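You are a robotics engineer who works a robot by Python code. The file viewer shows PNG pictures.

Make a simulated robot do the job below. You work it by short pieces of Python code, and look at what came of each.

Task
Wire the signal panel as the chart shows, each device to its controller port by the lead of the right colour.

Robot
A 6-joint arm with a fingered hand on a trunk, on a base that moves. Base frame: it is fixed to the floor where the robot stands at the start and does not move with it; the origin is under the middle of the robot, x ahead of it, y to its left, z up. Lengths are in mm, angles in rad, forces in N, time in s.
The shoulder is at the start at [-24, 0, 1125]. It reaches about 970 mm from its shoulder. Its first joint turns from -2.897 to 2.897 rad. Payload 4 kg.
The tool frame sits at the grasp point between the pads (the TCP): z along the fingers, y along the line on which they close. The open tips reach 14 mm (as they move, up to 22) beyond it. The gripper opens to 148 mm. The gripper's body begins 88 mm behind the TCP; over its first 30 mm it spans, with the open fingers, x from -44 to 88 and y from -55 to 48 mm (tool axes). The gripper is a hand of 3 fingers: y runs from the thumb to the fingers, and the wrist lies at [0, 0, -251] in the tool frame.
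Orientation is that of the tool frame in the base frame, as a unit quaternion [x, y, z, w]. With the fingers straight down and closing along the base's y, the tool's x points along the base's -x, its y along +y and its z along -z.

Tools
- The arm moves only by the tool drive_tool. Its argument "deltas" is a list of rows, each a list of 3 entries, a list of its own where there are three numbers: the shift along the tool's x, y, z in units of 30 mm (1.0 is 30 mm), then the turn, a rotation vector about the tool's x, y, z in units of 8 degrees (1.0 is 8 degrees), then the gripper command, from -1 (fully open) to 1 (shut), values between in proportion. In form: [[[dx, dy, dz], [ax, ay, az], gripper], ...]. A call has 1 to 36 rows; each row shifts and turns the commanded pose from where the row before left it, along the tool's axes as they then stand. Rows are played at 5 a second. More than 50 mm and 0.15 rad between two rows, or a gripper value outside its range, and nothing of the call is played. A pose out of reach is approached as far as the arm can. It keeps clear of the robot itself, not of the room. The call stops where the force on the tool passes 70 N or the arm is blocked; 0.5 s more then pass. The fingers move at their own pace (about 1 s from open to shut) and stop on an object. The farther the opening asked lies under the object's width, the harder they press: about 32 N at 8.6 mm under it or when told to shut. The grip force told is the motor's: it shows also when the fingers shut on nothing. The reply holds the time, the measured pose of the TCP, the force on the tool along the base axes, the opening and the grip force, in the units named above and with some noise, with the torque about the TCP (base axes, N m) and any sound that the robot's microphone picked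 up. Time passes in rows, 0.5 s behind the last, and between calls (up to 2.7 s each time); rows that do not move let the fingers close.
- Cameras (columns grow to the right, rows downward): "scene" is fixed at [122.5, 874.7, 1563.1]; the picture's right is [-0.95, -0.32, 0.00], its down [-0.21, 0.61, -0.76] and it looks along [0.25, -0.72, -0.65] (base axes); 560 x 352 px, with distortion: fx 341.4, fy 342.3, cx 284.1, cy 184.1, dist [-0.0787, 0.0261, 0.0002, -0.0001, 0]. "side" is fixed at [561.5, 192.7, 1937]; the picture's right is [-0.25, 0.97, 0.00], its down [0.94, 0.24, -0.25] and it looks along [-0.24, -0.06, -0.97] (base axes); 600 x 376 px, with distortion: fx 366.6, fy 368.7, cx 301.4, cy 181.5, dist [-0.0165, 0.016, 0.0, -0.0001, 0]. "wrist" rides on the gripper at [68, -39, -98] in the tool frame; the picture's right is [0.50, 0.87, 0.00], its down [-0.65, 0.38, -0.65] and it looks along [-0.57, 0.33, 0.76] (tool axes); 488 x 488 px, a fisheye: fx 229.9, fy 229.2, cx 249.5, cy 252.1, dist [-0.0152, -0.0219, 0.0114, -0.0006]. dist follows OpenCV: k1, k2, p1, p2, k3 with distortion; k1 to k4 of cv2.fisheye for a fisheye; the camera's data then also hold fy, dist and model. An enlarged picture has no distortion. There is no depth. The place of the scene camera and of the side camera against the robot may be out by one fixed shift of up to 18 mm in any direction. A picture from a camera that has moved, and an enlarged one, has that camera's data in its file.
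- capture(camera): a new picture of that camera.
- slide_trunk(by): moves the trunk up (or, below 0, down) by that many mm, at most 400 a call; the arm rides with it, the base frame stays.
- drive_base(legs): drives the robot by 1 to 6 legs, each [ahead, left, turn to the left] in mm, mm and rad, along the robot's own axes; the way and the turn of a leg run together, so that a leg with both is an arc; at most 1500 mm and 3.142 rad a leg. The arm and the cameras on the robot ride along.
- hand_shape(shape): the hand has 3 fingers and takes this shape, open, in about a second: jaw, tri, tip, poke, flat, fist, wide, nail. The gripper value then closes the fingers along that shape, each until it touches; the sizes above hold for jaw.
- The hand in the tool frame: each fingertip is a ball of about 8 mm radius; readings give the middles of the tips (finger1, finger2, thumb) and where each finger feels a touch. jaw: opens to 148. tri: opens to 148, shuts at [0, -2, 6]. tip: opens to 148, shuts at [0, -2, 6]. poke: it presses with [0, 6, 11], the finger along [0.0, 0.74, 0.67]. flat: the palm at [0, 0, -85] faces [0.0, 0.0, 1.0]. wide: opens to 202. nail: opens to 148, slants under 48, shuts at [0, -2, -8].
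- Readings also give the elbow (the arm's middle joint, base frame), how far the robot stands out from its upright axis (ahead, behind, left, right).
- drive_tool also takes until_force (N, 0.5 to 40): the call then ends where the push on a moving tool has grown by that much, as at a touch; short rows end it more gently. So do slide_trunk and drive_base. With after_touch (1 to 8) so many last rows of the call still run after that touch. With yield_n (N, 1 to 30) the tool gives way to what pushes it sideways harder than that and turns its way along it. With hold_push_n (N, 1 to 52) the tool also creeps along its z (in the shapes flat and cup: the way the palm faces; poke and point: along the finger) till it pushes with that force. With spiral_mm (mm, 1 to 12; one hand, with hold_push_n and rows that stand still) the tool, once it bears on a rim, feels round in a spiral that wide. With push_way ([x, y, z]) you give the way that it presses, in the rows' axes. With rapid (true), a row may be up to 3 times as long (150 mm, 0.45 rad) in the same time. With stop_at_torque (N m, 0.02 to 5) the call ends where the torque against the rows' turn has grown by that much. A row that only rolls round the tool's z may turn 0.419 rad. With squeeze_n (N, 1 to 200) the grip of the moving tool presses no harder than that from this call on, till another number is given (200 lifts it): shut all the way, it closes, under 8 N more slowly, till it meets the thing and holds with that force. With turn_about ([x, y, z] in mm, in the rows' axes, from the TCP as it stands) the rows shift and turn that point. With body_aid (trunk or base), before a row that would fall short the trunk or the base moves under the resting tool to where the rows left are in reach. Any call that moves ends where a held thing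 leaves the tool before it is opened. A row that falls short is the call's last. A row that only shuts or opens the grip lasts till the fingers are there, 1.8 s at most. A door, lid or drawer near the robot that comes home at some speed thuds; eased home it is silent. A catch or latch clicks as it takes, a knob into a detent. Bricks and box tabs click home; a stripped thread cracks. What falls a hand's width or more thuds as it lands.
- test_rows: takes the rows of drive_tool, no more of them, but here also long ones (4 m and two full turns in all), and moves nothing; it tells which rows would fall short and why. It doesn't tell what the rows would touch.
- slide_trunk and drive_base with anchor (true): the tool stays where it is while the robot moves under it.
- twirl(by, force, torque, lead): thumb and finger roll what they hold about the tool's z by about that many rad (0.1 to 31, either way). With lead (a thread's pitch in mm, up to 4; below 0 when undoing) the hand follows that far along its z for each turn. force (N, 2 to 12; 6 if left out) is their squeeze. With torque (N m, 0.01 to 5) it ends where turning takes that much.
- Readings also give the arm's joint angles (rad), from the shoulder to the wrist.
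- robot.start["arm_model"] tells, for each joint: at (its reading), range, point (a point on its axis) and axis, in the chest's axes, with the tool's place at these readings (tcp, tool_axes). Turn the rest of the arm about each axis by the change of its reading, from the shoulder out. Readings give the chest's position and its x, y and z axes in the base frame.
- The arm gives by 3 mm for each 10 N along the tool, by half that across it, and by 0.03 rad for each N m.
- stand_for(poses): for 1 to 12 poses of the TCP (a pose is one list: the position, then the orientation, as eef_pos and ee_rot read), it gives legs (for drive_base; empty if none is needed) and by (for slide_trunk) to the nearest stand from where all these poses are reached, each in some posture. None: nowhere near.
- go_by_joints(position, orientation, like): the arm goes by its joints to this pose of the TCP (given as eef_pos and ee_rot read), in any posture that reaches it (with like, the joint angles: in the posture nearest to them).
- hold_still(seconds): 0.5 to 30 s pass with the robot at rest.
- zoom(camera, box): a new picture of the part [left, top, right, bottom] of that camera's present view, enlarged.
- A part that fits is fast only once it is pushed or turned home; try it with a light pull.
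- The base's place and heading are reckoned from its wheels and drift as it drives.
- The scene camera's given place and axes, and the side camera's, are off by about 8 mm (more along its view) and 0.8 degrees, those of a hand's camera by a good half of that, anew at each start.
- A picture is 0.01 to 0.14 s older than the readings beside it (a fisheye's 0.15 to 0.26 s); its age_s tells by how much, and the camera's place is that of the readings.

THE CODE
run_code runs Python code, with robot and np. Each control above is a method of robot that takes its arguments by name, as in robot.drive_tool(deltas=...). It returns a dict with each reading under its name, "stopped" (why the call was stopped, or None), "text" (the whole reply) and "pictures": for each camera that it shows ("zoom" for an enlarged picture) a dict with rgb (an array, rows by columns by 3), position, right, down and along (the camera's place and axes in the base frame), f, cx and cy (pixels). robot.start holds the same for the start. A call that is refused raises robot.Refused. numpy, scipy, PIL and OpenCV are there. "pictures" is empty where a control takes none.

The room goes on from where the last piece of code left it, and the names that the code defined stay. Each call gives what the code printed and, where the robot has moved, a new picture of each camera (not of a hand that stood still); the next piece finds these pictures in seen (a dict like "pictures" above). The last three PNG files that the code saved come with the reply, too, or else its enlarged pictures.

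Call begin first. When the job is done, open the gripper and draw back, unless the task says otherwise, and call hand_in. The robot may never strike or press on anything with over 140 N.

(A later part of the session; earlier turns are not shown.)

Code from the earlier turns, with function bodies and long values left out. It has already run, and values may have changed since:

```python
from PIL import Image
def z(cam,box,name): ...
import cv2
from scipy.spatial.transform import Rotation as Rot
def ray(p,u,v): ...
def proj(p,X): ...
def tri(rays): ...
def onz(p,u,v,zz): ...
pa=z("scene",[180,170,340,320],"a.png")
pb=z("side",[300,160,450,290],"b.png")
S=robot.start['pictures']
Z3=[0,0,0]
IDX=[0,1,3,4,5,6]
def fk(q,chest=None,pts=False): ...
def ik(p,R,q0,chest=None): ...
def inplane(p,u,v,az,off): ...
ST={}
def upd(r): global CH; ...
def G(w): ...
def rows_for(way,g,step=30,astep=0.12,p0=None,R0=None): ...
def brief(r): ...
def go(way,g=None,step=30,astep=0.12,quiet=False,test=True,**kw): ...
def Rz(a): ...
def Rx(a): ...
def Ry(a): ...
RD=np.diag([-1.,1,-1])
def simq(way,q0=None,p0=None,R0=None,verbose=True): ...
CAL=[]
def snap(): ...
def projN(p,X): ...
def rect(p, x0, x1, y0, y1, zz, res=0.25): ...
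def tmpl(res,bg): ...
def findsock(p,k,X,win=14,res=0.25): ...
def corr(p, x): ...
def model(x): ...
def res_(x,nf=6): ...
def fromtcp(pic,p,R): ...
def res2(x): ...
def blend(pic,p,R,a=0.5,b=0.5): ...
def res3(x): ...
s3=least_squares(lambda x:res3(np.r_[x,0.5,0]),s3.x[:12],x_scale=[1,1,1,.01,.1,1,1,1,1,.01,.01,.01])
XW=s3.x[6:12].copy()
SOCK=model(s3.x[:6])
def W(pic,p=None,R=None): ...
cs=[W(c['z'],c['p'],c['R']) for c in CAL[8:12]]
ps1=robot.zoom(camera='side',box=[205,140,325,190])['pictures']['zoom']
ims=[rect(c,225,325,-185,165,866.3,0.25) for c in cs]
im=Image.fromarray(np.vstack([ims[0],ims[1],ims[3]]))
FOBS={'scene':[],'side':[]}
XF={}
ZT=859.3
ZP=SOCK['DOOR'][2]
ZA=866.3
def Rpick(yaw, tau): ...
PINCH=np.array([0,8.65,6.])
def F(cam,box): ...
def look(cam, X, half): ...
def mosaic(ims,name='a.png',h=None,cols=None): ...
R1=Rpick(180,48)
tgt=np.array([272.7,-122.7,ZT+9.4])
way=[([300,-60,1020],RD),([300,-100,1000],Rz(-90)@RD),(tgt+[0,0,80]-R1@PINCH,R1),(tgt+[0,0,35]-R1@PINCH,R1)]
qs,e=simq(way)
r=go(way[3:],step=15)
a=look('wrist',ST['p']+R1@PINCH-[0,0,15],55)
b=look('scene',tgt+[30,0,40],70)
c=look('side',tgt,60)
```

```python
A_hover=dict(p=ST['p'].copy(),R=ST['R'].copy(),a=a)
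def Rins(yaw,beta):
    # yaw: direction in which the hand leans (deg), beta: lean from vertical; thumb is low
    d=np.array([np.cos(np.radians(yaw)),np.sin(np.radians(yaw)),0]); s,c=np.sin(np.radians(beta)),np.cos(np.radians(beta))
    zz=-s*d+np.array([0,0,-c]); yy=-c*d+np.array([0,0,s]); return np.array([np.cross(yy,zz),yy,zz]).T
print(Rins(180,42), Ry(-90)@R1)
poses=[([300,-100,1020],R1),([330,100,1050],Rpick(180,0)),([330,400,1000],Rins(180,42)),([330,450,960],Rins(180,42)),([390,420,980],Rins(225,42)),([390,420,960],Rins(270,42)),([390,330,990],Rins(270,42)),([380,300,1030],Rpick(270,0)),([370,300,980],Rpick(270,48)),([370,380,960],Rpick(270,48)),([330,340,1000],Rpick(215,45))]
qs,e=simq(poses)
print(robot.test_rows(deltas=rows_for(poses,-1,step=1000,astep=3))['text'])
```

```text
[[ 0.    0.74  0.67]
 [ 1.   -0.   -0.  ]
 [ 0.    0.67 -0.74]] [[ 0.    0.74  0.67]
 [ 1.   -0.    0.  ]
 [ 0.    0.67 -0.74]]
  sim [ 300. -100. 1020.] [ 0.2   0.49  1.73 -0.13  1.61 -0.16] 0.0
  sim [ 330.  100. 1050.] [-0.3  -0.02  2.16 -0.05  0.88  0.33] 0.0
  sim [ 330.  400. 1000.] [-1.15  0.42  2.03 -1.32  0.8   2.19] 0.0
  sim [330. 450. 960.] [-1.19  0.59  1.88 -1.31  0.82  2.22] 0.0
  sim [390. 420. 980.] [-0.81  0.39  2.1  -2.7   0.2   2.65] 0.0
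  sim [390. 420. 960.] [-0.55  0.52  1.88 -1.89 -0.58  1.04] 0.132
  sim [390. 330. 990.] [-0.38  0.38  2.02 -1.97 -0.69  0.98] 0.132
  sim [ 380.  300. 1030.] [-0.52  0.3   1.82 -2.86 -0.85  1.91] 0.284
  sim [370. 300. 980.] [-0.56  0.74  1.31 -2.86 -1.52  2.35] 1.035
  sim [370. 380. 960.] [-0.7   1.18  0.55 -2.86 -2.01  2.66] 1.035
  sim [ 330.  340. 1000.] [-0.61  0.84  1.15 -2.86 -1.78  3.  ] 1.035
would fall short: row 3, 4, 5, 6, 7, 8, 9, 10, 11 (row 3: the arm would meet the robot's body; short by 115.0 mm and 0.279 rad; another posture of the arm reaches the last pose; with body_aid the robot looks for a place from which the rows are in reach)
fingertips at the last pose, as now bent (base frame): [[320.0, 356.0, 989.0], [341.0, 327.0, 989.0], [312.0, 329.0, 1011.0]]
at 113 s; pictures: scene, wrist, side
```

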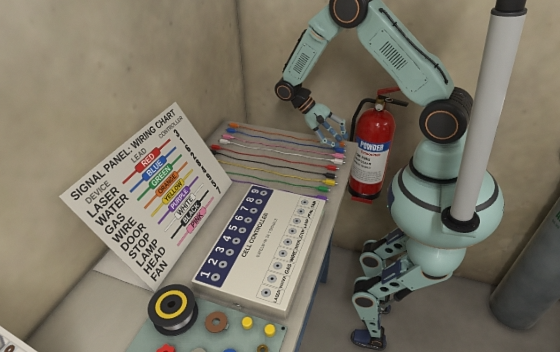

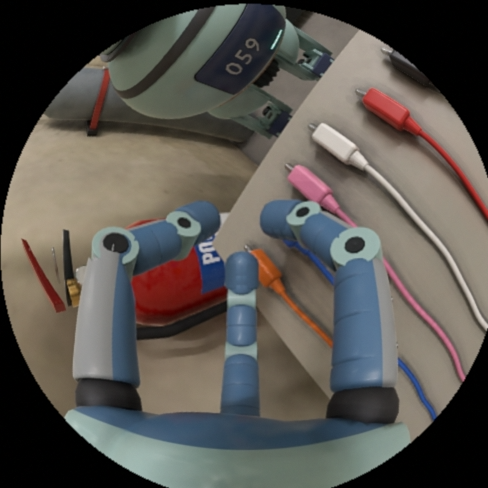

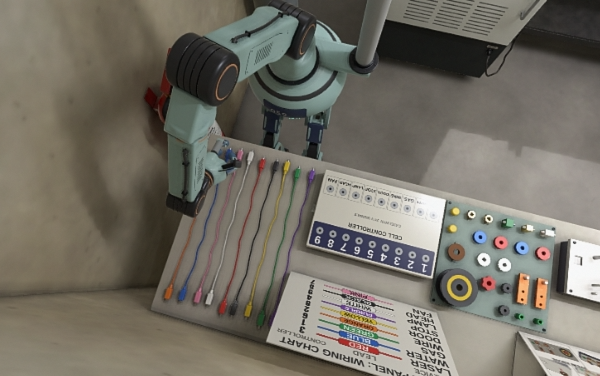

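```python
def quat(R): return Rot.from_matrix(R).as_quat().tolist()
for k in ['LASER','DOOR','FAN','1','5','9']:
    for yaw in [120,150,180,210,240,270,300]:
        R=Rins(yaw,42); p=SOCK[k]+[0,0,24]-R@PINCH
        o=robot.stand_for(poses=[p.tolist()+quat(R)])
        best=None
        for j4 in (-1.5,0,1.5):
          for j6 in (-2,0,2):
            q,e=ik(p,R,[-0.8,0.4,0,1.9,j4,0.8,j6])
            if e<1e-3 and q[5]>0: best=q; break
          if best is not None: break
        print(k,yaw,o.get('legs'),o.get('by'),None if best is None else best[IDX])
print(o['text'])
```

```text
LASER 120 [[0.0, 150.0, 0.0]] 0.0 [-1.23  1.24  0.64 -0.65  1.74  2.37]
LASER 150 [[0.0, 75.0, 0.0]] 0.0 [-1.29  0.95  1.27 -0.88  1.28  2.27]
LASER 180 [] 0.0 [-1.29  0.76  1.7  -1.24  0.88  2.23]
LASER 210 [] 0.0 [-1.19  0.61  1.99 -1.86  0.55  2.34]
LASER 240 [] 0.0 None
LASER 270 [] 0.0 [-0.8   0.59  1.95  1.66  0.41 -2.36]
LASER 300 [] 0.0 [-0.71  0.72  1.64  0.97  0.8  -2.13]
DOOR 120 [] 0.0 [-1.14  0.8   1.56 -0.71  1.32  2.61]
DOOR 150 [] 0.0 [-1.21  0.65  1.9  -1.05  1.04  2.54]
DOOR 180 [] 0.0 [-1.18  0.52  2.22 -1.59  0.78  2.6 ]
DOOR 210 [] 0.0 [-1.01  0.42  2.44 -2.4   0.62  2.8 ]
DOOR 240 [] 0.0 None
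DOOR 270 [] 0.0 [-0.51  0.43  2.28  1.69  0.57 -2.67]
DOOR 300 [] 0.0 [-0.46  0.55  1.97  0.99  0.84 -2.44]
FAN 120 [] 0.0 [-1.    0.56  2.08 -0.88  1.07  2.75]
FAN 150 [] 0.0 [-1.05  0.44  2.37 -1.35  0.88  2.8 ]
FAN 180 [[-75.0, 0.0, 0.0]] 0.0 None
FAN 210 [] -200.0 None
FAN 240 [[-75.0, 0.0, 0.0]] 0.0 None
FAN 270 [] 0.0 [-0.09  0.36  2.42  1.41  0.73 -2.8 ]
FAN 300 [] 0.0 [-0.13  0.47  2.13  0.85  0.94 -2.66]
1 120 [[0.0, 225.0, 0.0]] 0.0 None
1 150 [[75.0, 75.0, 0.0]] 0.0 [-1.11  1.06  0.99 -0.91  1.26  2.04]
1 180 [] 0.0 [-1.08  0.82  1.5  -1.24  0.79  2.  ]
1 210 [] 0.0 [-0.96  0.69  1.77 -1.82  0.38  2.09]
1 240 [] 0.0 [-0.78  0.65  1.8   2.36  0.16 -2.63]
1 270 [] 0.0 [-0.64  0.74  1.58  1.15  0.55 -1.92]
1 300 [[75.0, 75.0, 0.0]] 0.0 [-0.59  0.94  1.14  0.78  1.06 -1.95]
5 120 [[0.0, 75.0, 0.0]] 0.0 [-0.96  0.92  1.26 -0.77  1.36  2.38]
5 150 [] 0.0 [-0.99  0.73  1.68 -1.11  0.99  2.31]
5 180 [] 0.0 [-0.92  0.58  2.01 -1.65  0.66  2.38]
5 210 [] 0.0 [-0.74  0.49  2.18 -2.59  0.41  2.73]
5 240 [] 0.0 [-0.52  0.49  2.13  2.24  0.38 -2.73]
5 270 [] 0.0 [-0.38  0.59  1.89  1.26  0.66 -2.28]
5 300 [] 0.0 [-0.37  0.75  1.51  0.8   1.06 -2.25]
9 120 [] 0.0 [-0.79  0.66  1.79 -0.94  1.09  2.51]
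9 150 [] 0.0 [-0.79  0.51  2.12 -1.42  0.81  2.54]
9 180 [] 0.0 [-0.65  0.4   2.37 -2.2   0.61  2.75]
9 210 [] 0.0 None
9 240 [] 0.0 [-0.15  0.41  2.3   1.9   0.57 -2.72]
9 270 [] 0.0 [-0.06  0.52  2.01  1.14  0.81 -2.47]
9 300 [] 0.0 [-0.1   0.67  1.67  0.72  1.14 -2.47]
legs: []
by: 0.0
at 113 s; pictures: scene, wrist, side
```

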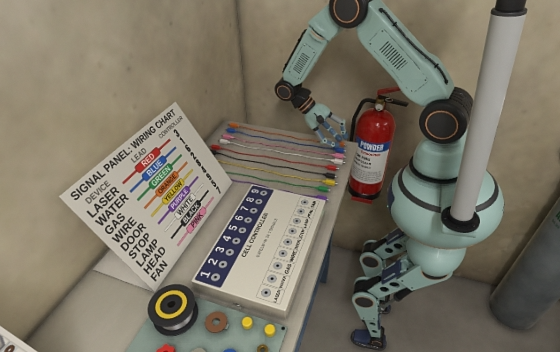

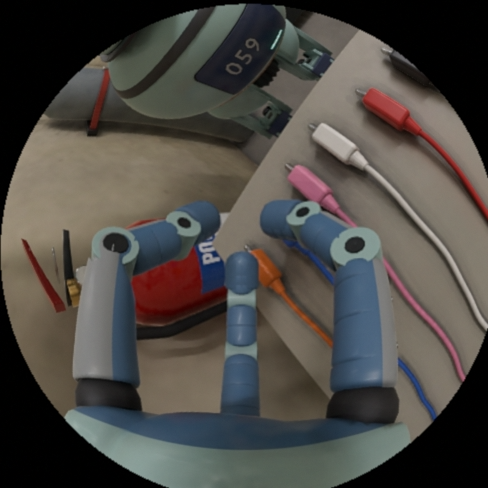

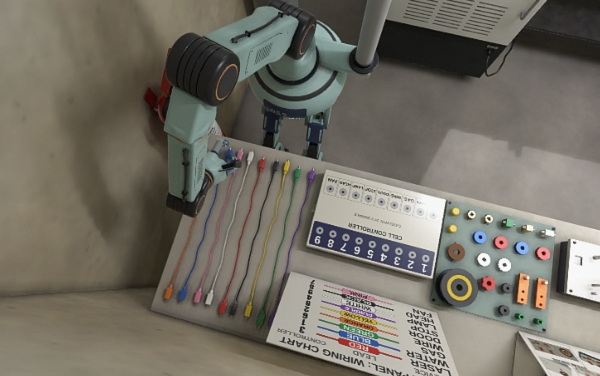

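```python
V180=Rpick(180,0); V270=Rpick(270,0)
seq=[[([300,-100,1020],R1),([350,100,1060],V180),([350,400,1050],V180),([350,430,1000],Rins(180,42))],
[([330,460,970],Rins(170,42))],
[([350,380,1040],V180),([400,380,1040],V270),([400,420,970],Rins(275,42))],
[([380,330,1000],Rins(280,42))],
[([380,300,1040],V270),([370,300,980],Rpick(270,48))],
[([370,230,970],Rpick(270,48))],
[([320,330,990],Rpick(220,45))]]
allw=[w for s_ in seq for w in s_]
qs,e=simq(allw,verbose=False); print(e, qs[:,IDX].min(0), qs[:,IDX].max(0))
t=robot.test_rows(deltas=rows_for(allw[:9],-1,step=1000,astep=3))['text']; print(t)
if e<1e-2 and 'every row' in t:
    for s_ in seq:
        r=go(s_,-1)
        if r['stopped']: break
        snap()
print(len(CAL))
ims=[rect(W(c['z'],c['p'],c['R']),250,480,170,550,ZP,0.8) for c in CAL[12:]]
mosaic(ims,cols=3)
```

```text
1.0016398546373426e-08 [-1.21  0.01  1.09 -1.27  0.64 -2.16] [0.23 0.89 2.08 1.11 1.85 2.19]
every row is in reach
fingertips at the last pose, as now bent (base frame): [[358.0, 338.0, 1003.0], [394.0, 345.0, 1003.0], [380.0, 319.0, 982.0]]
  p [347.6, 430.2, 999.2] F [1.4, 0.8, -1.2] w 146.4 gf 0.1 q [-1.15  0.48  0.    1.9  -1.27  0.81  2.1 ]  {}
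  p [331.0, 462.4, 968.3] F [0.3, 0.0, -0.9] w 146.4 gf 0.2 q [-1.21  0.65  0.    1.72 -1.14  0.96  2.18]  {}
  p [401.3, 418.9, 970.9] F [0.1, 0.0, -0.2] w 146.4 gf 0.0 q [-0.53  0.54  0.    1.8   1.11  0.67 -2.05]  {}
  p [379.3, 329.4, 1000.7] F [0.1, 0.2, 0.8] w 146.4 gf 0.0 q [-0.37  0.39  0.    1.96  1.03  0.82 -2.17]  {}
  p [369.7, 298.3, 980.0] F [0.6, -0.5, 0.0] w 146.4 gf 0.1 q [-0.9   0.84  0.    1.27 -0.57  1.68 -0.48]  {}
  p [370.5, 230.2, 970.1] F [-0.1, 0.2, 0.7] w 146.4 gf 0.1 q [-0.82  0.73  0.    1.52 -0.61  1.53 -0.45]  {}
  p [318.3, 329.8, 988.7] F [0.3, 0.1, 0.4] w 146.4 gf 0.0 q [-0.76  0.89  0.    1.1  -0.03  1.85  0.1 ]  {}
19
at 137 s; pictures: scene, wrist, side, a.png
```

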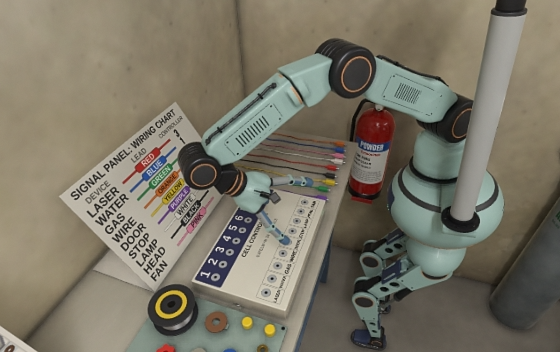

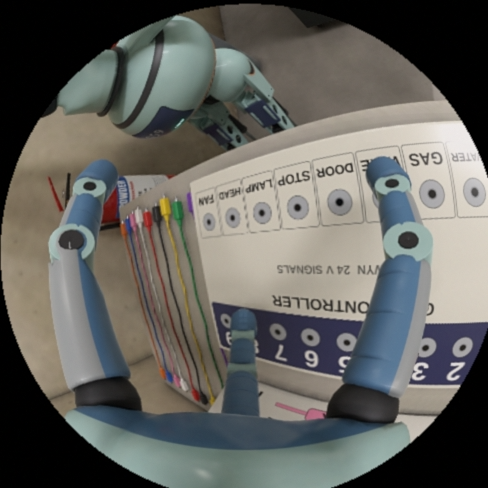

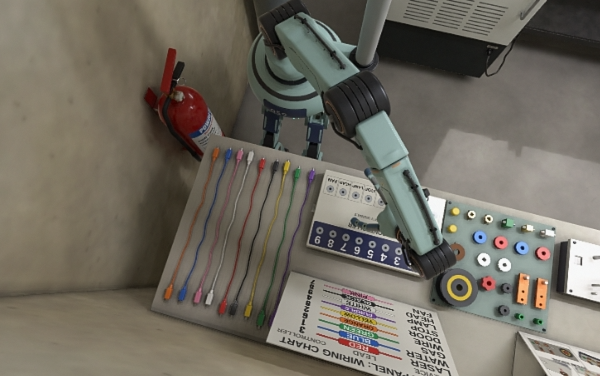

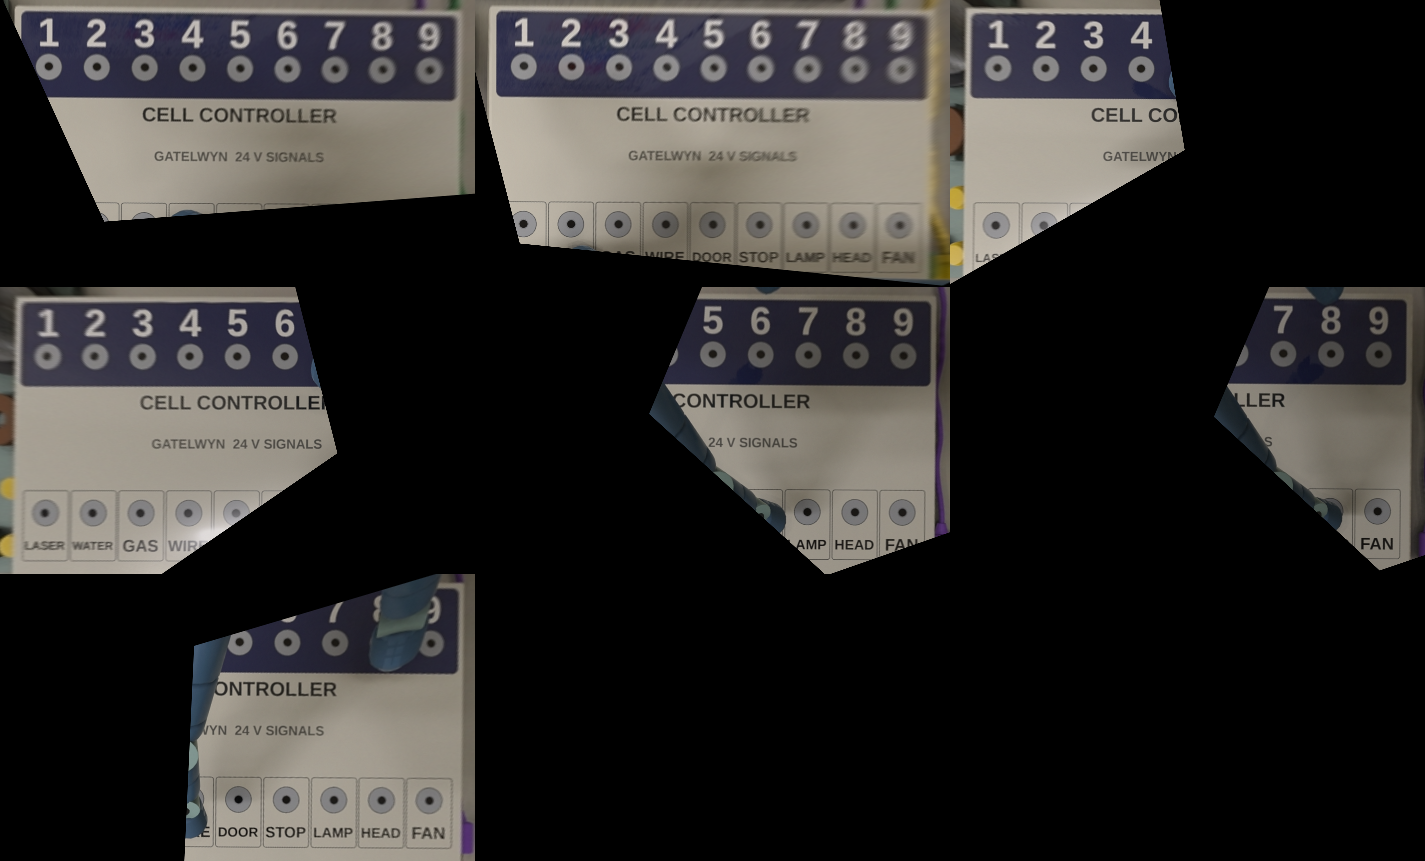

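```python
OBS=[]
for ci,c in enumerate(CAL):
    if 8<=ci<12: continue
    cw=W(c['z'],c['p'],c['R'])
    for k,X in SOCK.items():
        uv=projN(cw,X)
        if not(15<uv[0]<473 and 15<uv[1]<473): continue
        Y,sc_=findsock(cw,k,X,win=5)
        if (0.95 if k.isdigit() else 0.88)<sc_<0.998: OBS.append((ci,k,projN(cw,Y)))
s4=least_squares(res3,np.r_[s3.x,.5,0],loss='soft_l1',x_scale=[1,1,1,.01,.1,1,1,1,1,.01,.01,.01,1,1])
print(len(OBS),np.round(s4.x,4).tolist(),np.sqrt(np.mean(s4.fun**2)))
s4=least_squares(lambda x:res3(np.r_[x,0.5,0]),s3.x,loss='soft_l1',x_scale=[1,1,1,.01,.1,1,1,1,1,.01,.01,.01])
print(np.round(s4.x,4).tolist(),np.sqrt(np.mean(s4.fun**2)))
f=s4.fun.reshape(-1,2)
for ci in range(len(CAL)):
    m=[i for i,o in enumerate(OBS) if o[0]==ci]
    if m: print(ci,len(m),f[m].mean(0),f[m].std(0))
XWold=XW.copy(); XW=s4.x[6:12].copy(); SOCKold=SOCK; SOCK=model(s4.x[:6]); ZP=SOCK['DOOR'][2]
cs=[W(c['z'],c['p'],c['R']) for c in CAL[8:12]]
ah=corr(corr(A_hover['a'],-XWold),XW)
print('pink',tri([ray(cs[1],720-488,66),ray(cs[2],1067-976,194),ray(ah,249*488/450,60*488/450)]))
print('orange',tri([ray(cs[2],1023-976,274),ray(ah,160*488/450,248*488/450),ray(corr(ps1,XF['side']),66,93)]))
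for nm,uv in [('f1 dip',(290,216.5)),('f1 pip',(342,247.5)),('th dip',(194,225.5)),('th pip',(128,244.5))]:
    pt=np.zeros(3); Rt=np.eye(3); print(nm,inplane(corr(fromtcp(S['wrist'],pt,Rt),XW),*uv,np.radians(30 if nm[0]=='f' else -90),8))
```

```text
157 [300.7005, 511.6447, 900.3407, -0.0022, 37.9592, 124.9151, 4.5664, -1.5375, 3.8245, -0.0076, 0.0003, 0.0031, 0.6405, -0.1945] 0.6694071343144455
[300.3987, 511.4816, 900.2097, -0.002, 37.9595, 124.9001, 4.4145, -1.6388, 3.841, -0.0076, 0.0012, 0.0034] 0.6818269880724275
0 17 [0.57 0.45] [0.42 0.45]
1 12 [-0.56  1.22] [0.17 0.38]
2 10 [ 0.88 -1.06] [0.2 0.3]
3 12 [-0.63 -0.27] [0.11 0.11]
4 16 [ 0.45 -0.17] [0.07 0.11]
5 11 [-0.07  0.63] [0.31 0.29]
6 14 [-0.38 -0.53] [0.24 0.21]
7 10 [0.56 0.42] [0.16 0.41]
12 9 [ 0.44 -0.99] [0.27 0.07]
13 15 [-0.45  0.57] [0.19 0.22]
14 5 [ 0.49 -0.13] [0.26 0.36]
15 10 [-0.83  0.1 ] [0.26 0.49]
16 7 [-0.34 -1.27] [0.08 0.22]
17 3 [ 0.65 -1.55] [0.04 0.12]
18 6 [0.13 0.39] [0.1  0.33]
pink (array([235.56, -89.3 , 862.4 ]), [0.8524258938656772, 1.208678452625397, 1.1872180153752745])
orange (array([ 248.16, -160.69,  865.89]), [1.7963046731098518, 3.2950337995862657, 3.1479954925034868])
f1 dip (np.float64(31.101767710873535), np.float64(-7.797944673812836))
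f1 pip (np.float64(46.11152113838895), np.float64(-38.23363888574227))
th dip (np.float64(27.391839634014524), np.float64(-11.80382551231186))
th pip (np.float64(48.535077197529795), np.float64(-37.519781059622645))
at 137 s; pictures: none, as the robot has not moved
```

```python
for cam in FOBS:
    ob=[(p,SOCK[min(SOCKold,key=lambda k:np.linalg.norm(SOCKold[k]-X))],uv) for p,X,uv in FOBS[cam]]
    def ff(x): return np.r_[np.concatenate([projN(corr(p,x),X)-uv for p,X,uv in ob]),x[:3]/15*0.3,x[3:]/0.014*0.3]
    t=least_squares(ff,np.zeros(6),x_scale=[1,1,1,.001,.001,.001]); XF[cam]=t.x; print(cam,np.round(t.x,4).tolist(),np.sqrt(np.mean(t.fun**2)))
tgt=np.array([273.3,-123.0,ZT+9.4])
r=go([([320,250,1030],Rpick(200,20)),([300,-50,1000],R1),(tgt+[0,0,35]-R1@PINCH,R1)],G(26))
r=go([(tgt+[0,0,14]-R1@PINCH,R1)],step=8)
print(tgt+[0,0,14]-R1@PINCH)
r=go([(tgt+[0,0,-8]-R1@PINCH,R1)],step=1.5,until_force=2.5)
print(r['text'])
print('pinch',ST['p']+ST['R']@PINCH)
a=look('wrist',ST['p']+R1@PINCH,45); b=look('scene',tgt+[10,0,10],45); c=look('side',tgt,45)
mosaic([a,b,c],h=420)
```

```text
scene [-3.1953, 4.5999, -11.5924, -0.0061, -0.0059, 0.0114] 0.06424799992693483
side [2.0364, 1.0034, -2.6057, 0.0061, -0.0054, -0.0033] 0.08907954693198732
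  p [275.2, -123.4, 913.6] F [-0.5, 0.8, -0.4] w 26.9 gf 0.1 q [ 0.25  0.66  0.    1.82 -0.16  1.35 -0.15]  {}
  p [269.7, -122.0, 893.7] F [-0.6, -0.5, -0.6] w 26.9 gf 0.1 q [ 0.25  0.7   0.    1.83 -0.17  1.3  -0.14]  {}
[ 271.97 -123.    893.14]
  p [270.5, -122.5, 890.1] F [-0.4, -0.7, 2.7] w 26.9 gf 0.1 q [ 0.24  0.71  0.    1.83 -0.17  1.3  -0.14] STOP:stopped in row 7: the force on the tool changed by as much as was asked; the commanded pose now lies on the row's line, as far along as the tool got {}
clock: 143.8
eef_pos: [270.5, -122.5, 890.1]
ee_rot: [0.647, 0.646, -0.288, -0.286]
wrist_force: [-0.4, -0.7, 2.7]
moment: [-0.08, -0.06, 0.0]
grip_width: 26.9
grasp_force: 0.1
shape: tip
fingertips: [[17.7, 9.1, 4.4], [-18.0, 9.6, 6.7], [0.7, -20.4, 6.2]]
touch: [-, [-33.4, 22.7, -1.9], -]
joint angles: [0.244, 0.71, 0.0, 1.826, -0.168, 1.295, -0.14]
elbow: [274.9, -65.9, 1345.9]
joints allow a turn about the tool's z of: [3.142, -2.793]
trunk travel left (down, up): [-275.0, 42.0]
robot x, y, heading: [1.8, -2.2, 0.002]
stands out: [515.0, 278.0, 340.0, 260.0]
chest position: [-54.2, 0.3, 1128.8]
chest axes: [[0.9912, 0.0, -0.1322], [0.0, 1.0, -0.0001], [0.1322, 0.0001, 0.9912]]
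stopped in row 7: the force on the tool changed by as much as was asked; the commanded pose now lies on the row's line, as far along as the tool got
pinch [ 271.85 -122.53  879.66]
at 144 s; pictures: scene, wrist, side, a.png
```

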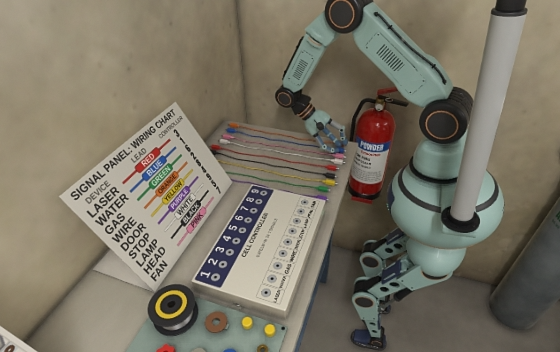

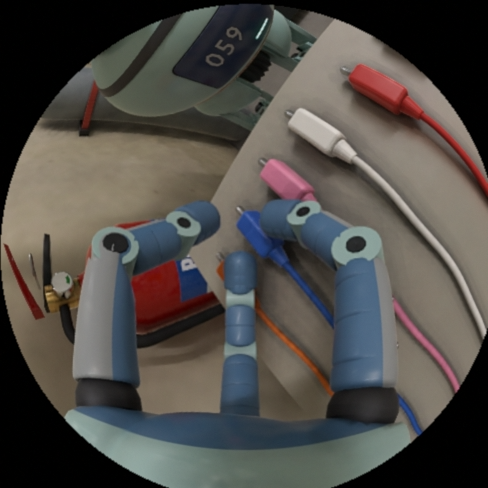

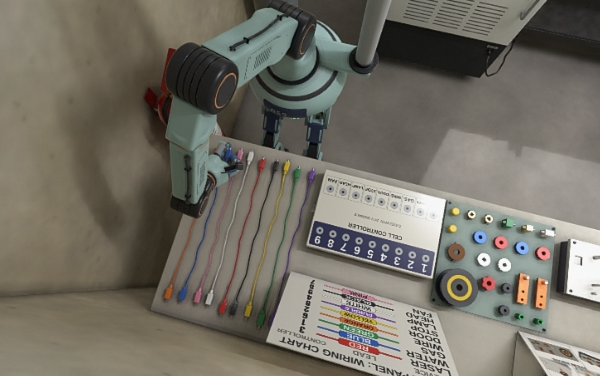

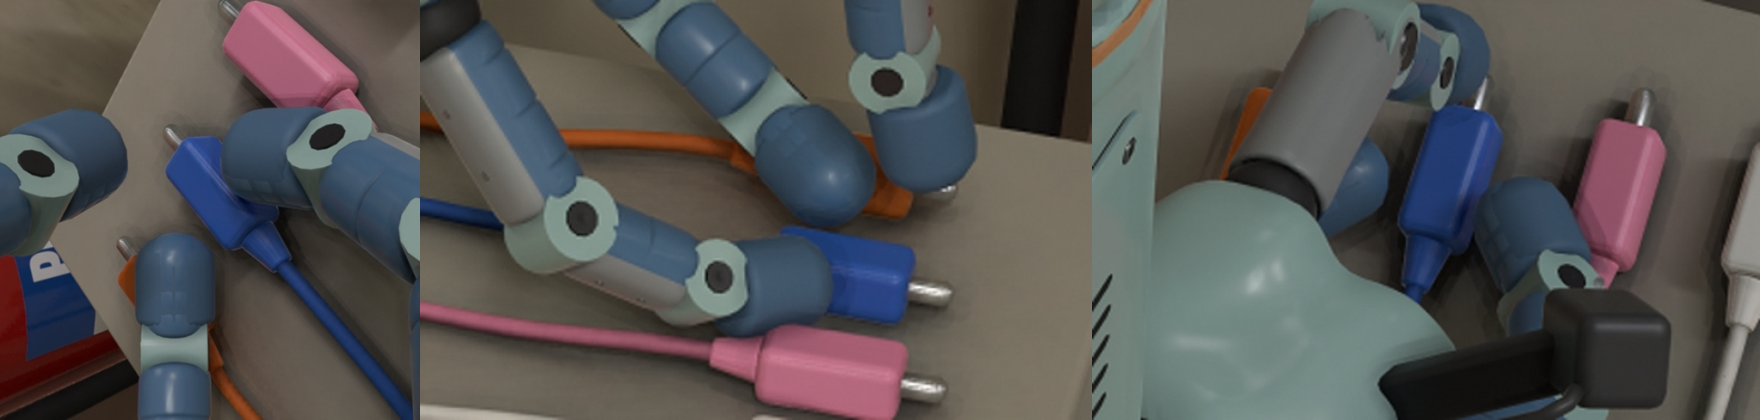

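```python
def wv(v): return (ST['R'].T@np.array(v,float)).tolist()
p0=ST['p'].copy()
r=go([(p0+[-13,-1,0],R1)],step=2,hold_push_n=2,push_way=wv([0,0,-1]))
print(r.get('touch'))
r=go([(ST['p']+[0,0,6],R1),(tgt+[0,0,16]-R1@PINCH,R1)],step=5)
r=go([(tgt+[0,0,-8]-R1@PINCH,R1)],step=1.5,until_force=2.5)
print(r.get('touch'),r['fingertips'])
print('pinch',ST['p']+ST['R']@PINCH)
a=look('wrist',ST['p']+R1@PINCH,45); b=look('scene',tgt+[10,0,10],45); c=look('side',tgt,45)
mosaic([a,b,c],h=420)
```

```text
p [260.2, -122.7, 890.1] F [0.7, -0.8, 2.8] w 27.5 gf 0.0 q [ 0.25  0.69  0.    1.87 -0.17  1.27 -0.14]  {}
[None, [-33.5, 26.6, -2.2], None]
  p [269.2, -123.1, 895.3] F [-0.5, 0.4, -0.4] w 27.5 gf 0.0 q [ 0.25  0.7   0.    1.82 -0.17  1.31 -0.15]  {}
  p [271.9, -122.9, 879.5] F [0.2, -0.1, 2.5] w 25.7 gf 0.1 q [ 0.25  0.74  0.    1.81 -0.17  1.29 -0.14] STOP:stopped in row 13: the force on the tool changed by as much as was asked; the commanded pose now lies on the row's line, as far along as the tool got {}
[[20.9, 11.7, 9.9], [-18.3, 15.4, 13.5], None] [[17.3, 10.3, 5.9], [-18.1, 10.0, 6.4], [0.7, -20.4, 6.2]]
pinch [ 273.18 -122.88  869.05]
at 150 s; pictures: scene, wrist, side, a.png
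```

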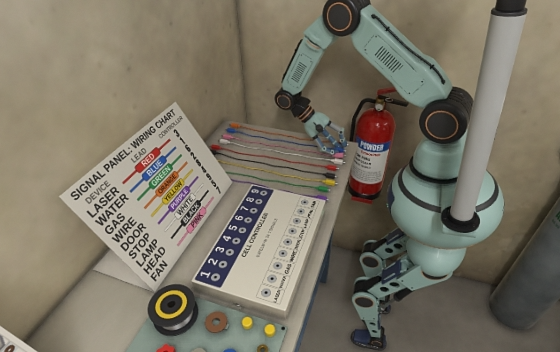

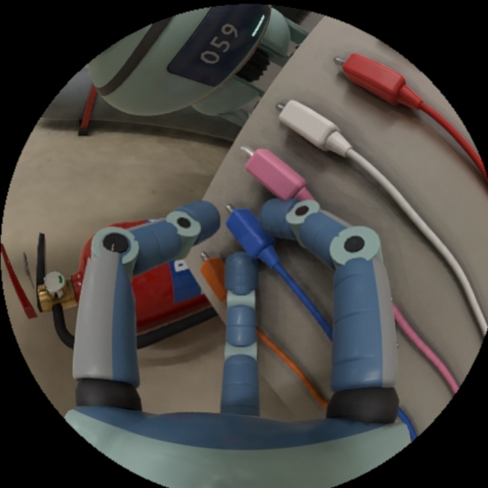

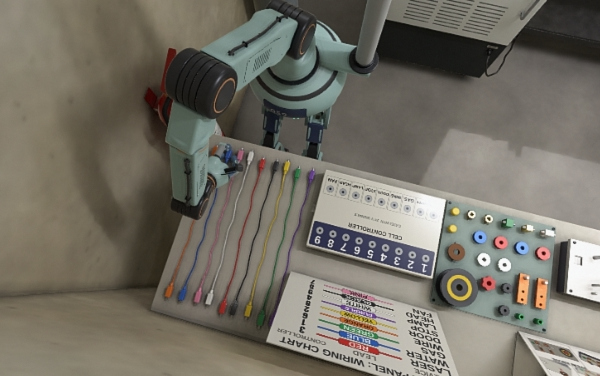

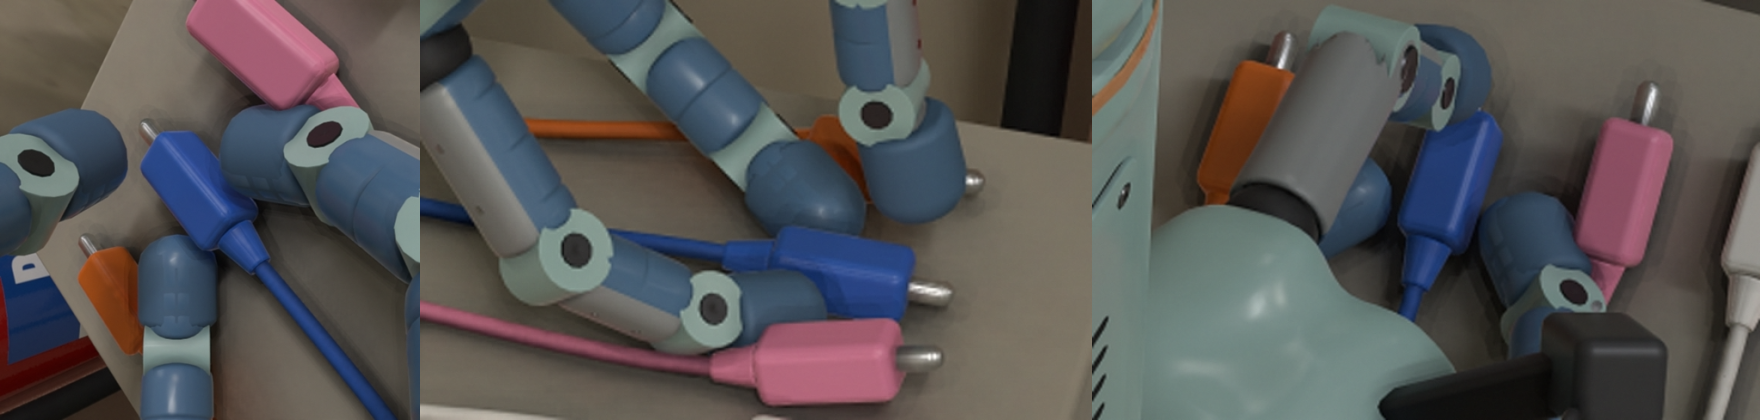

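```python
def grip(w,n=3,**kw):
    g=G(w); ST['g']=g
    r=upd(robot.drive_tool(deltas=[[Z3,Z3,g]]*n,**kw)); brief(r); print('  tips',r['fingertips'],'touch',r.get('touch')); return r
r=grip(17,2,hold_push_n=2,push_way=wv([0,0,-1]),squeeze_n=15)
r=grip(0,4,hold_push_n=2,push_way=wv([0,0,-1]),squeeze_n=15)
print('pinch',ST['p']+ST['R']@PINCH)
a=look('wrist',ST['p']+R1@PINCH,40); b=look('scene',tgt+[10,0,10],45); c=look('side',tgt,45)
mosaic([a,b,c],h=420)
```

```text
p [272.6, -123.3, 878.9] F [0.2, -0.25, -0.32] w 17.5 gf 0.0 q [ 0.25  0.74  0.    1.81 -0.17  1.29 -0.14] STOP:stopped in row 2: the held thing left the tool; the commanded pose is now the measured one {}
  tips [[14.8, 8.5, 6.5], [-14.4, 8.3, 6.4], [0.0, -16.3, 5.9]] touch [[15.7, 14.4, 10.8], [-15.7, 13.2, 10.9], None]
  p [273.1, -123.3, 878.6] F [-0.17, -0.06, 0.86] w 9.1 gf 13.8 q [ 0.25  0.74  0.    1.8  -0.17  1.29 -0.14]  {}
  tips [[11.9, 6.4, 5.1], [-11.9, 5.6, 4.9], [-0.4, -5.1, 3.6]] touch [[7.7, 5.7, 5.3], [-6.9, 5.9, 5.3], [0.0, -0.7, 7.8]]
pinch [ 274.39 -123.29  868.15]
at 155 s; pictures: scene, wrist, side, a.png
```

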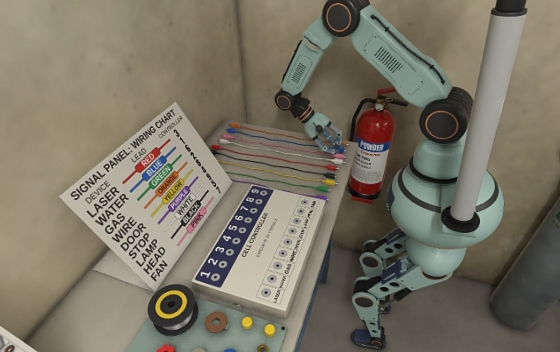

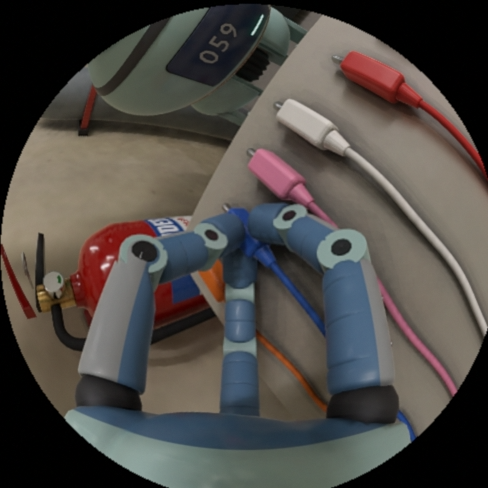

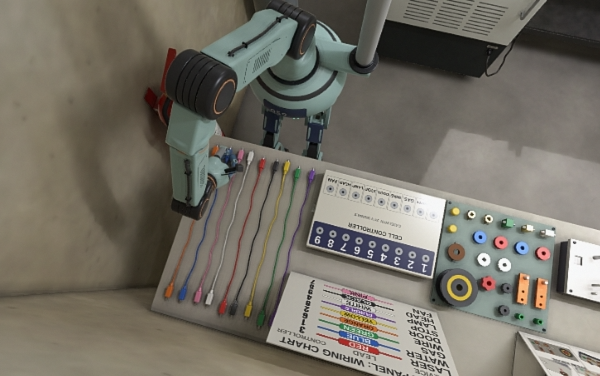

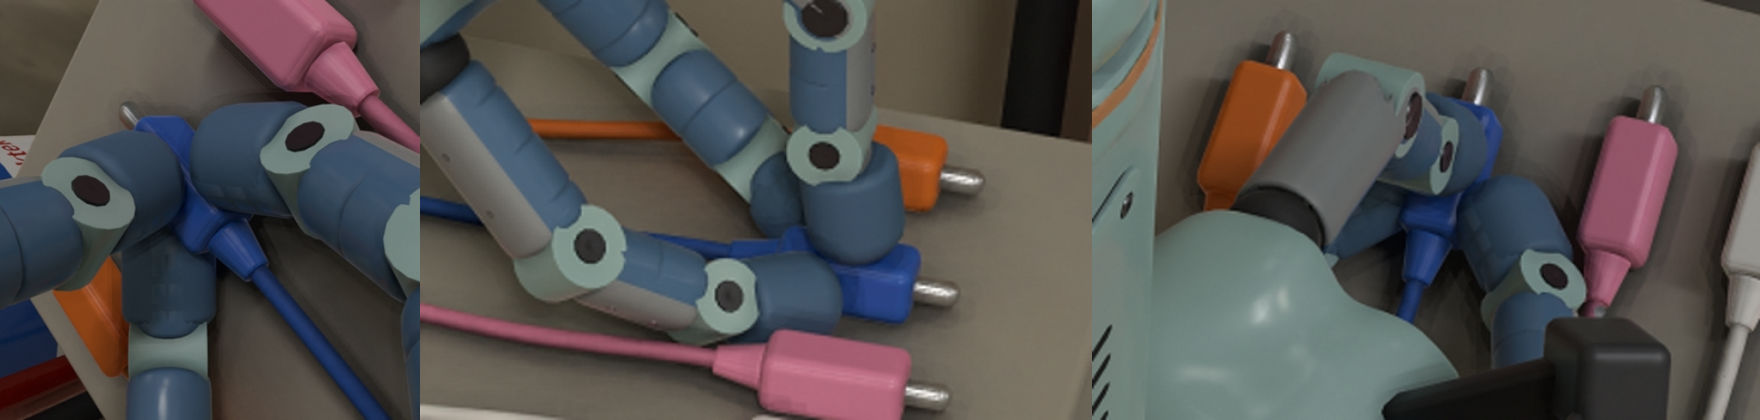

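```python
r=go([(ST['p']+[0,0,30],R1)],step=4)
print(r['fingertips'],r.get('touch'))
a=look('wrist',ST['p']+R1@PINCH,40); b=look('scene',ST['p']+[0,0,-10],45); c=look('side',ST['p'],45)
mosaic([a,b,c],h=420)
```

```text
p [273.3, -122.6, 907.5] F [-0.5, -0.1, -0.6] w 8.0 gf 14.5 q [ 0.25  0.68  0.    1.82 -0.17  1.34 -0.15]  {}
[[11.9, 6.4, 5.1], [-11.9, 5.6, 4.9], [-0.3, -3.4, 3.5]] [[6.4, 6.7, 5.2], [-6.4, 6.2, 5.0], [0.4, -0.8, 6.8]]
at 157 s; pictures: scene, wrist, side, a.png
```

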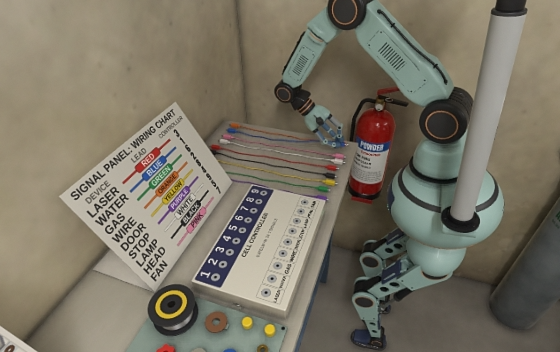

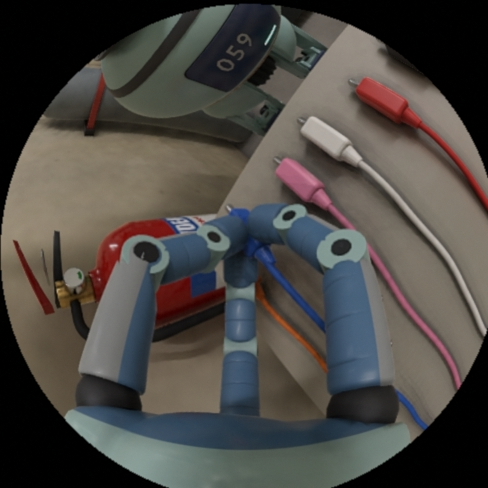

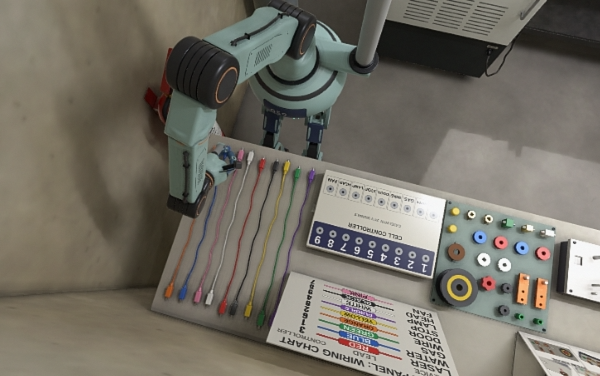

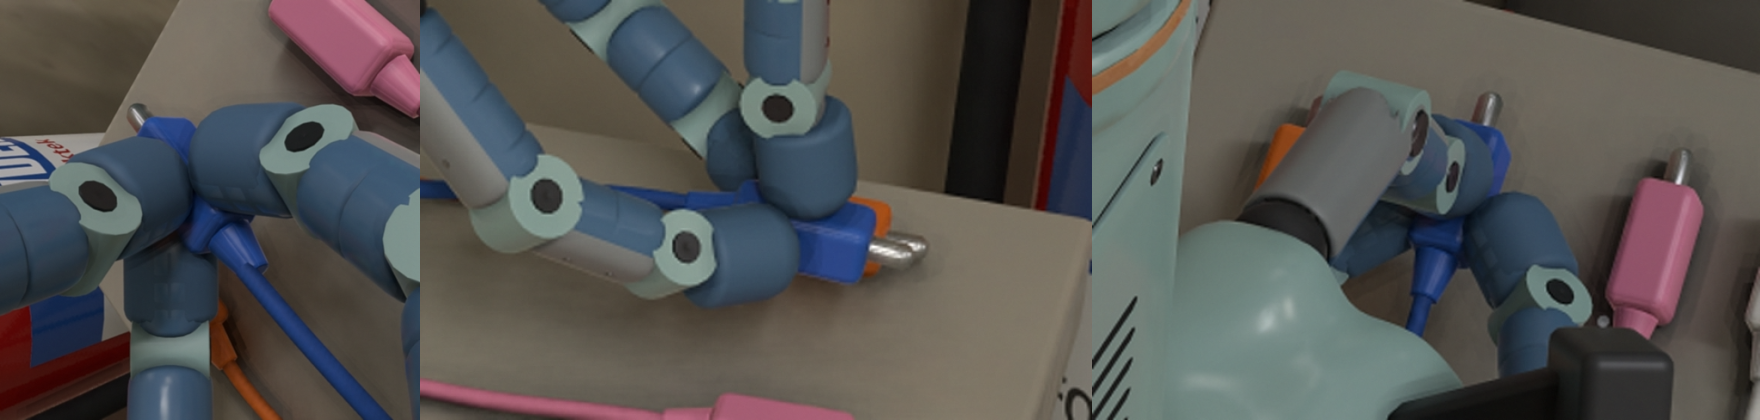

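```python
def intool(pic,u,v,x0=0):
    o,d=ray(pic,u,v); o=ST['R'].T@(o-ST['p']); d=ST['R'].T@d
    return o+d*(x0-o[0])/d[0]
k=488/420
t_,e_=intool(a,133*k,104*k),intool(a,253*k,271*k); print(t_,e_,np.linalg.norm(t_-e_),np.degrees(np.arctan2(-(t_-e_)[1],(t_-e_)[2])))
way=[([320,-122,1020],Rpick(180,35)),([370,-122,1200],Rpick(180,5)),([390,-122,1300],Rpick(180,-10)),([390,-122,1380],Rpick(180,-20))]
qs,e=simq(way)
print(robot.test_rows(deltas=rows_for(way,1,step=1000,astep=3))['text'])
r=go(way[:2],step=20)
```

```text
[  0.   -11.63  35.09] [ 0.   17.81 -4.51] 49.35003585786639 36.62633559275679
  sim [ 320. -122. 1020.] [ 0.25  0.4   1.78 -0.12  1.43 -0.21] 0.0
  sim [ 370. -122. 1200.] [ 0.32  0.01  1.66  0.01  1.43 -0.32] 0.0
  sim [ 390. -122. 1300.] [ 0.37 -0.1   1.52  0.11  1.44 -0.37] 0.0
  sim [ 390. -122. 1380.] [ 0.44 -0.16  1.38  0.2   1.48 -0.41] 0.0
every row is in reach
fingertips at the last pose, as now bent (base frame): [[396.0, -110.0, 1378.0], [396.0, -134.0, 1378.0], [385.0, -122.0, 1376.0]]
  p [367.8, -123.0, 1200.1] F [0.7, 0.5, -0.6] w 8.0 gf 15.4 q [ 0.32  0.01  0.    1.66  0.01  1.43 -0.32]  {}
at 160 s; pictures: scene, wrist, side
```

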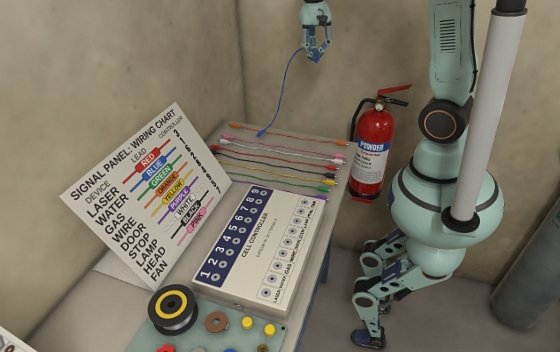

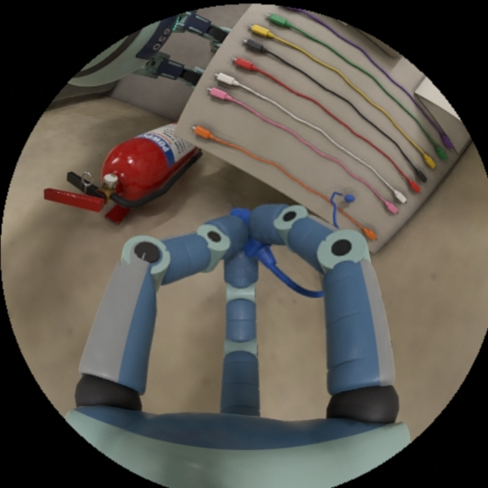

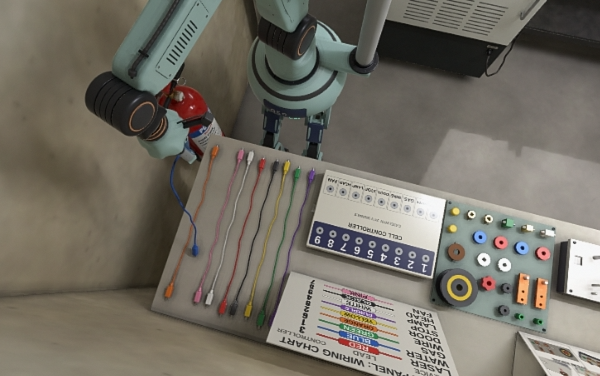

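```python
HB=[195,175,305,285]
a=F('wrist',HB)
r=go(way[2:],step=12)
print(r['fingertips'],r.get('touch'))
a2=F('wrist',HB); b=F('scene',[230,0,400,170]); 
mosaic([a,a2,b],h=488)
```

```text
p [388.3, -120.6, 1380.5] F [0.2, 0.5, -0.6] w 7.4 gf 14.9 q [ 0.43 -0.17  0.    1.39  0.2   1.48 -0.41]  {}
[[11.9, 6.4, 5.1], [-11.9, 5.6, 4.9], [0.0, -5.2, 4.9]] [[6.7, 6.0, 4.3], [-6.6, 6.1, 4.7], [-0.6, 0.3, 7.5]]
at 166 s; pictures: scene, wrist, side, a.png
```

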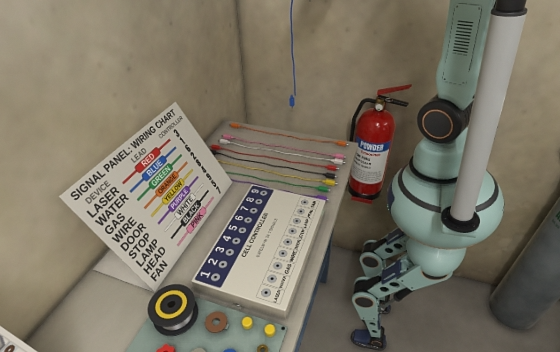

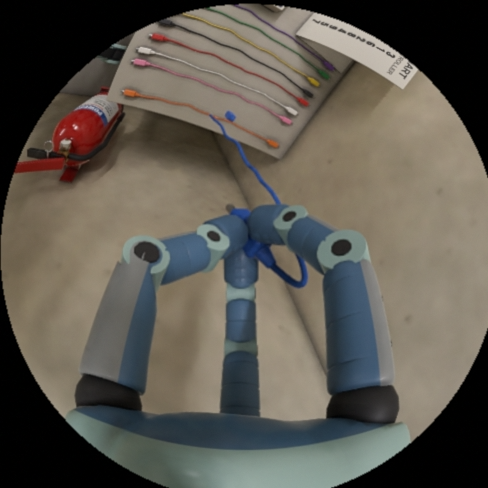

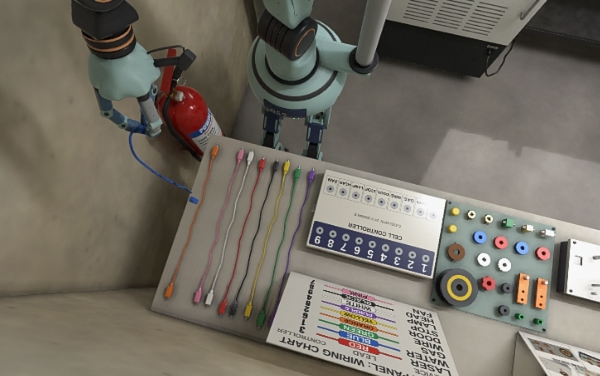

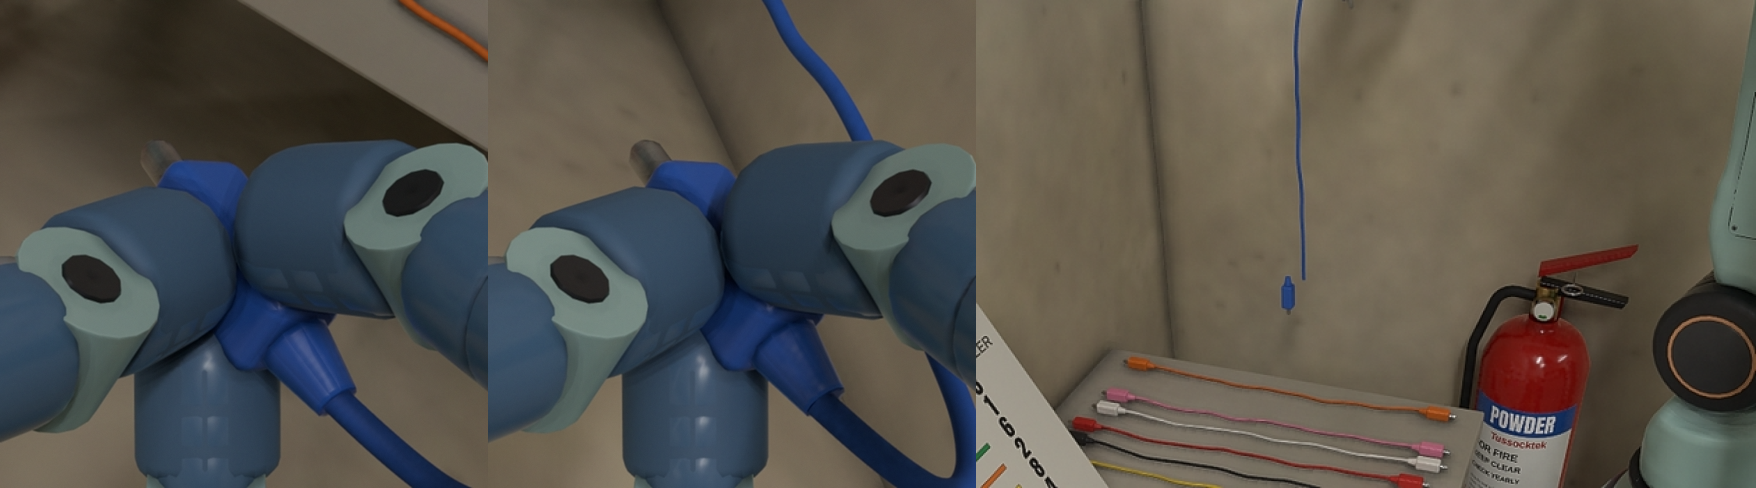

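```python
Rc=Rpick(180,-20)
way=[([380,60,1380],Rc),([335,255,1380],Rc)]
qs,e=simq(way)
r=go(way,step=14)
r=upd(robot.hold_still(seconds=8))
b=F('scene',[190,60,350,260]); c=F('side',[280,150,400,260])
mosaic([b,c],h=400)
```

```text
sim [ 380.   60. 1380.] [-0.23 -0.24  1.46 -0.11  1.46  0.22] 0.0
  sim [ 335.  255. 1380.] [-0.89 -0.07  1.31 -0.37  1.58  0.83] 0.0
  p [355.1, 173.5, 1378.0] F [-0.3, 0.3, -0.2] w 7.5 gf 14.9 q [-0.65 -0.18  0.    1.42 -0.29  1.5   0.61]  {}
at 181 s; pictures: scene, wrist, side, a.png
```

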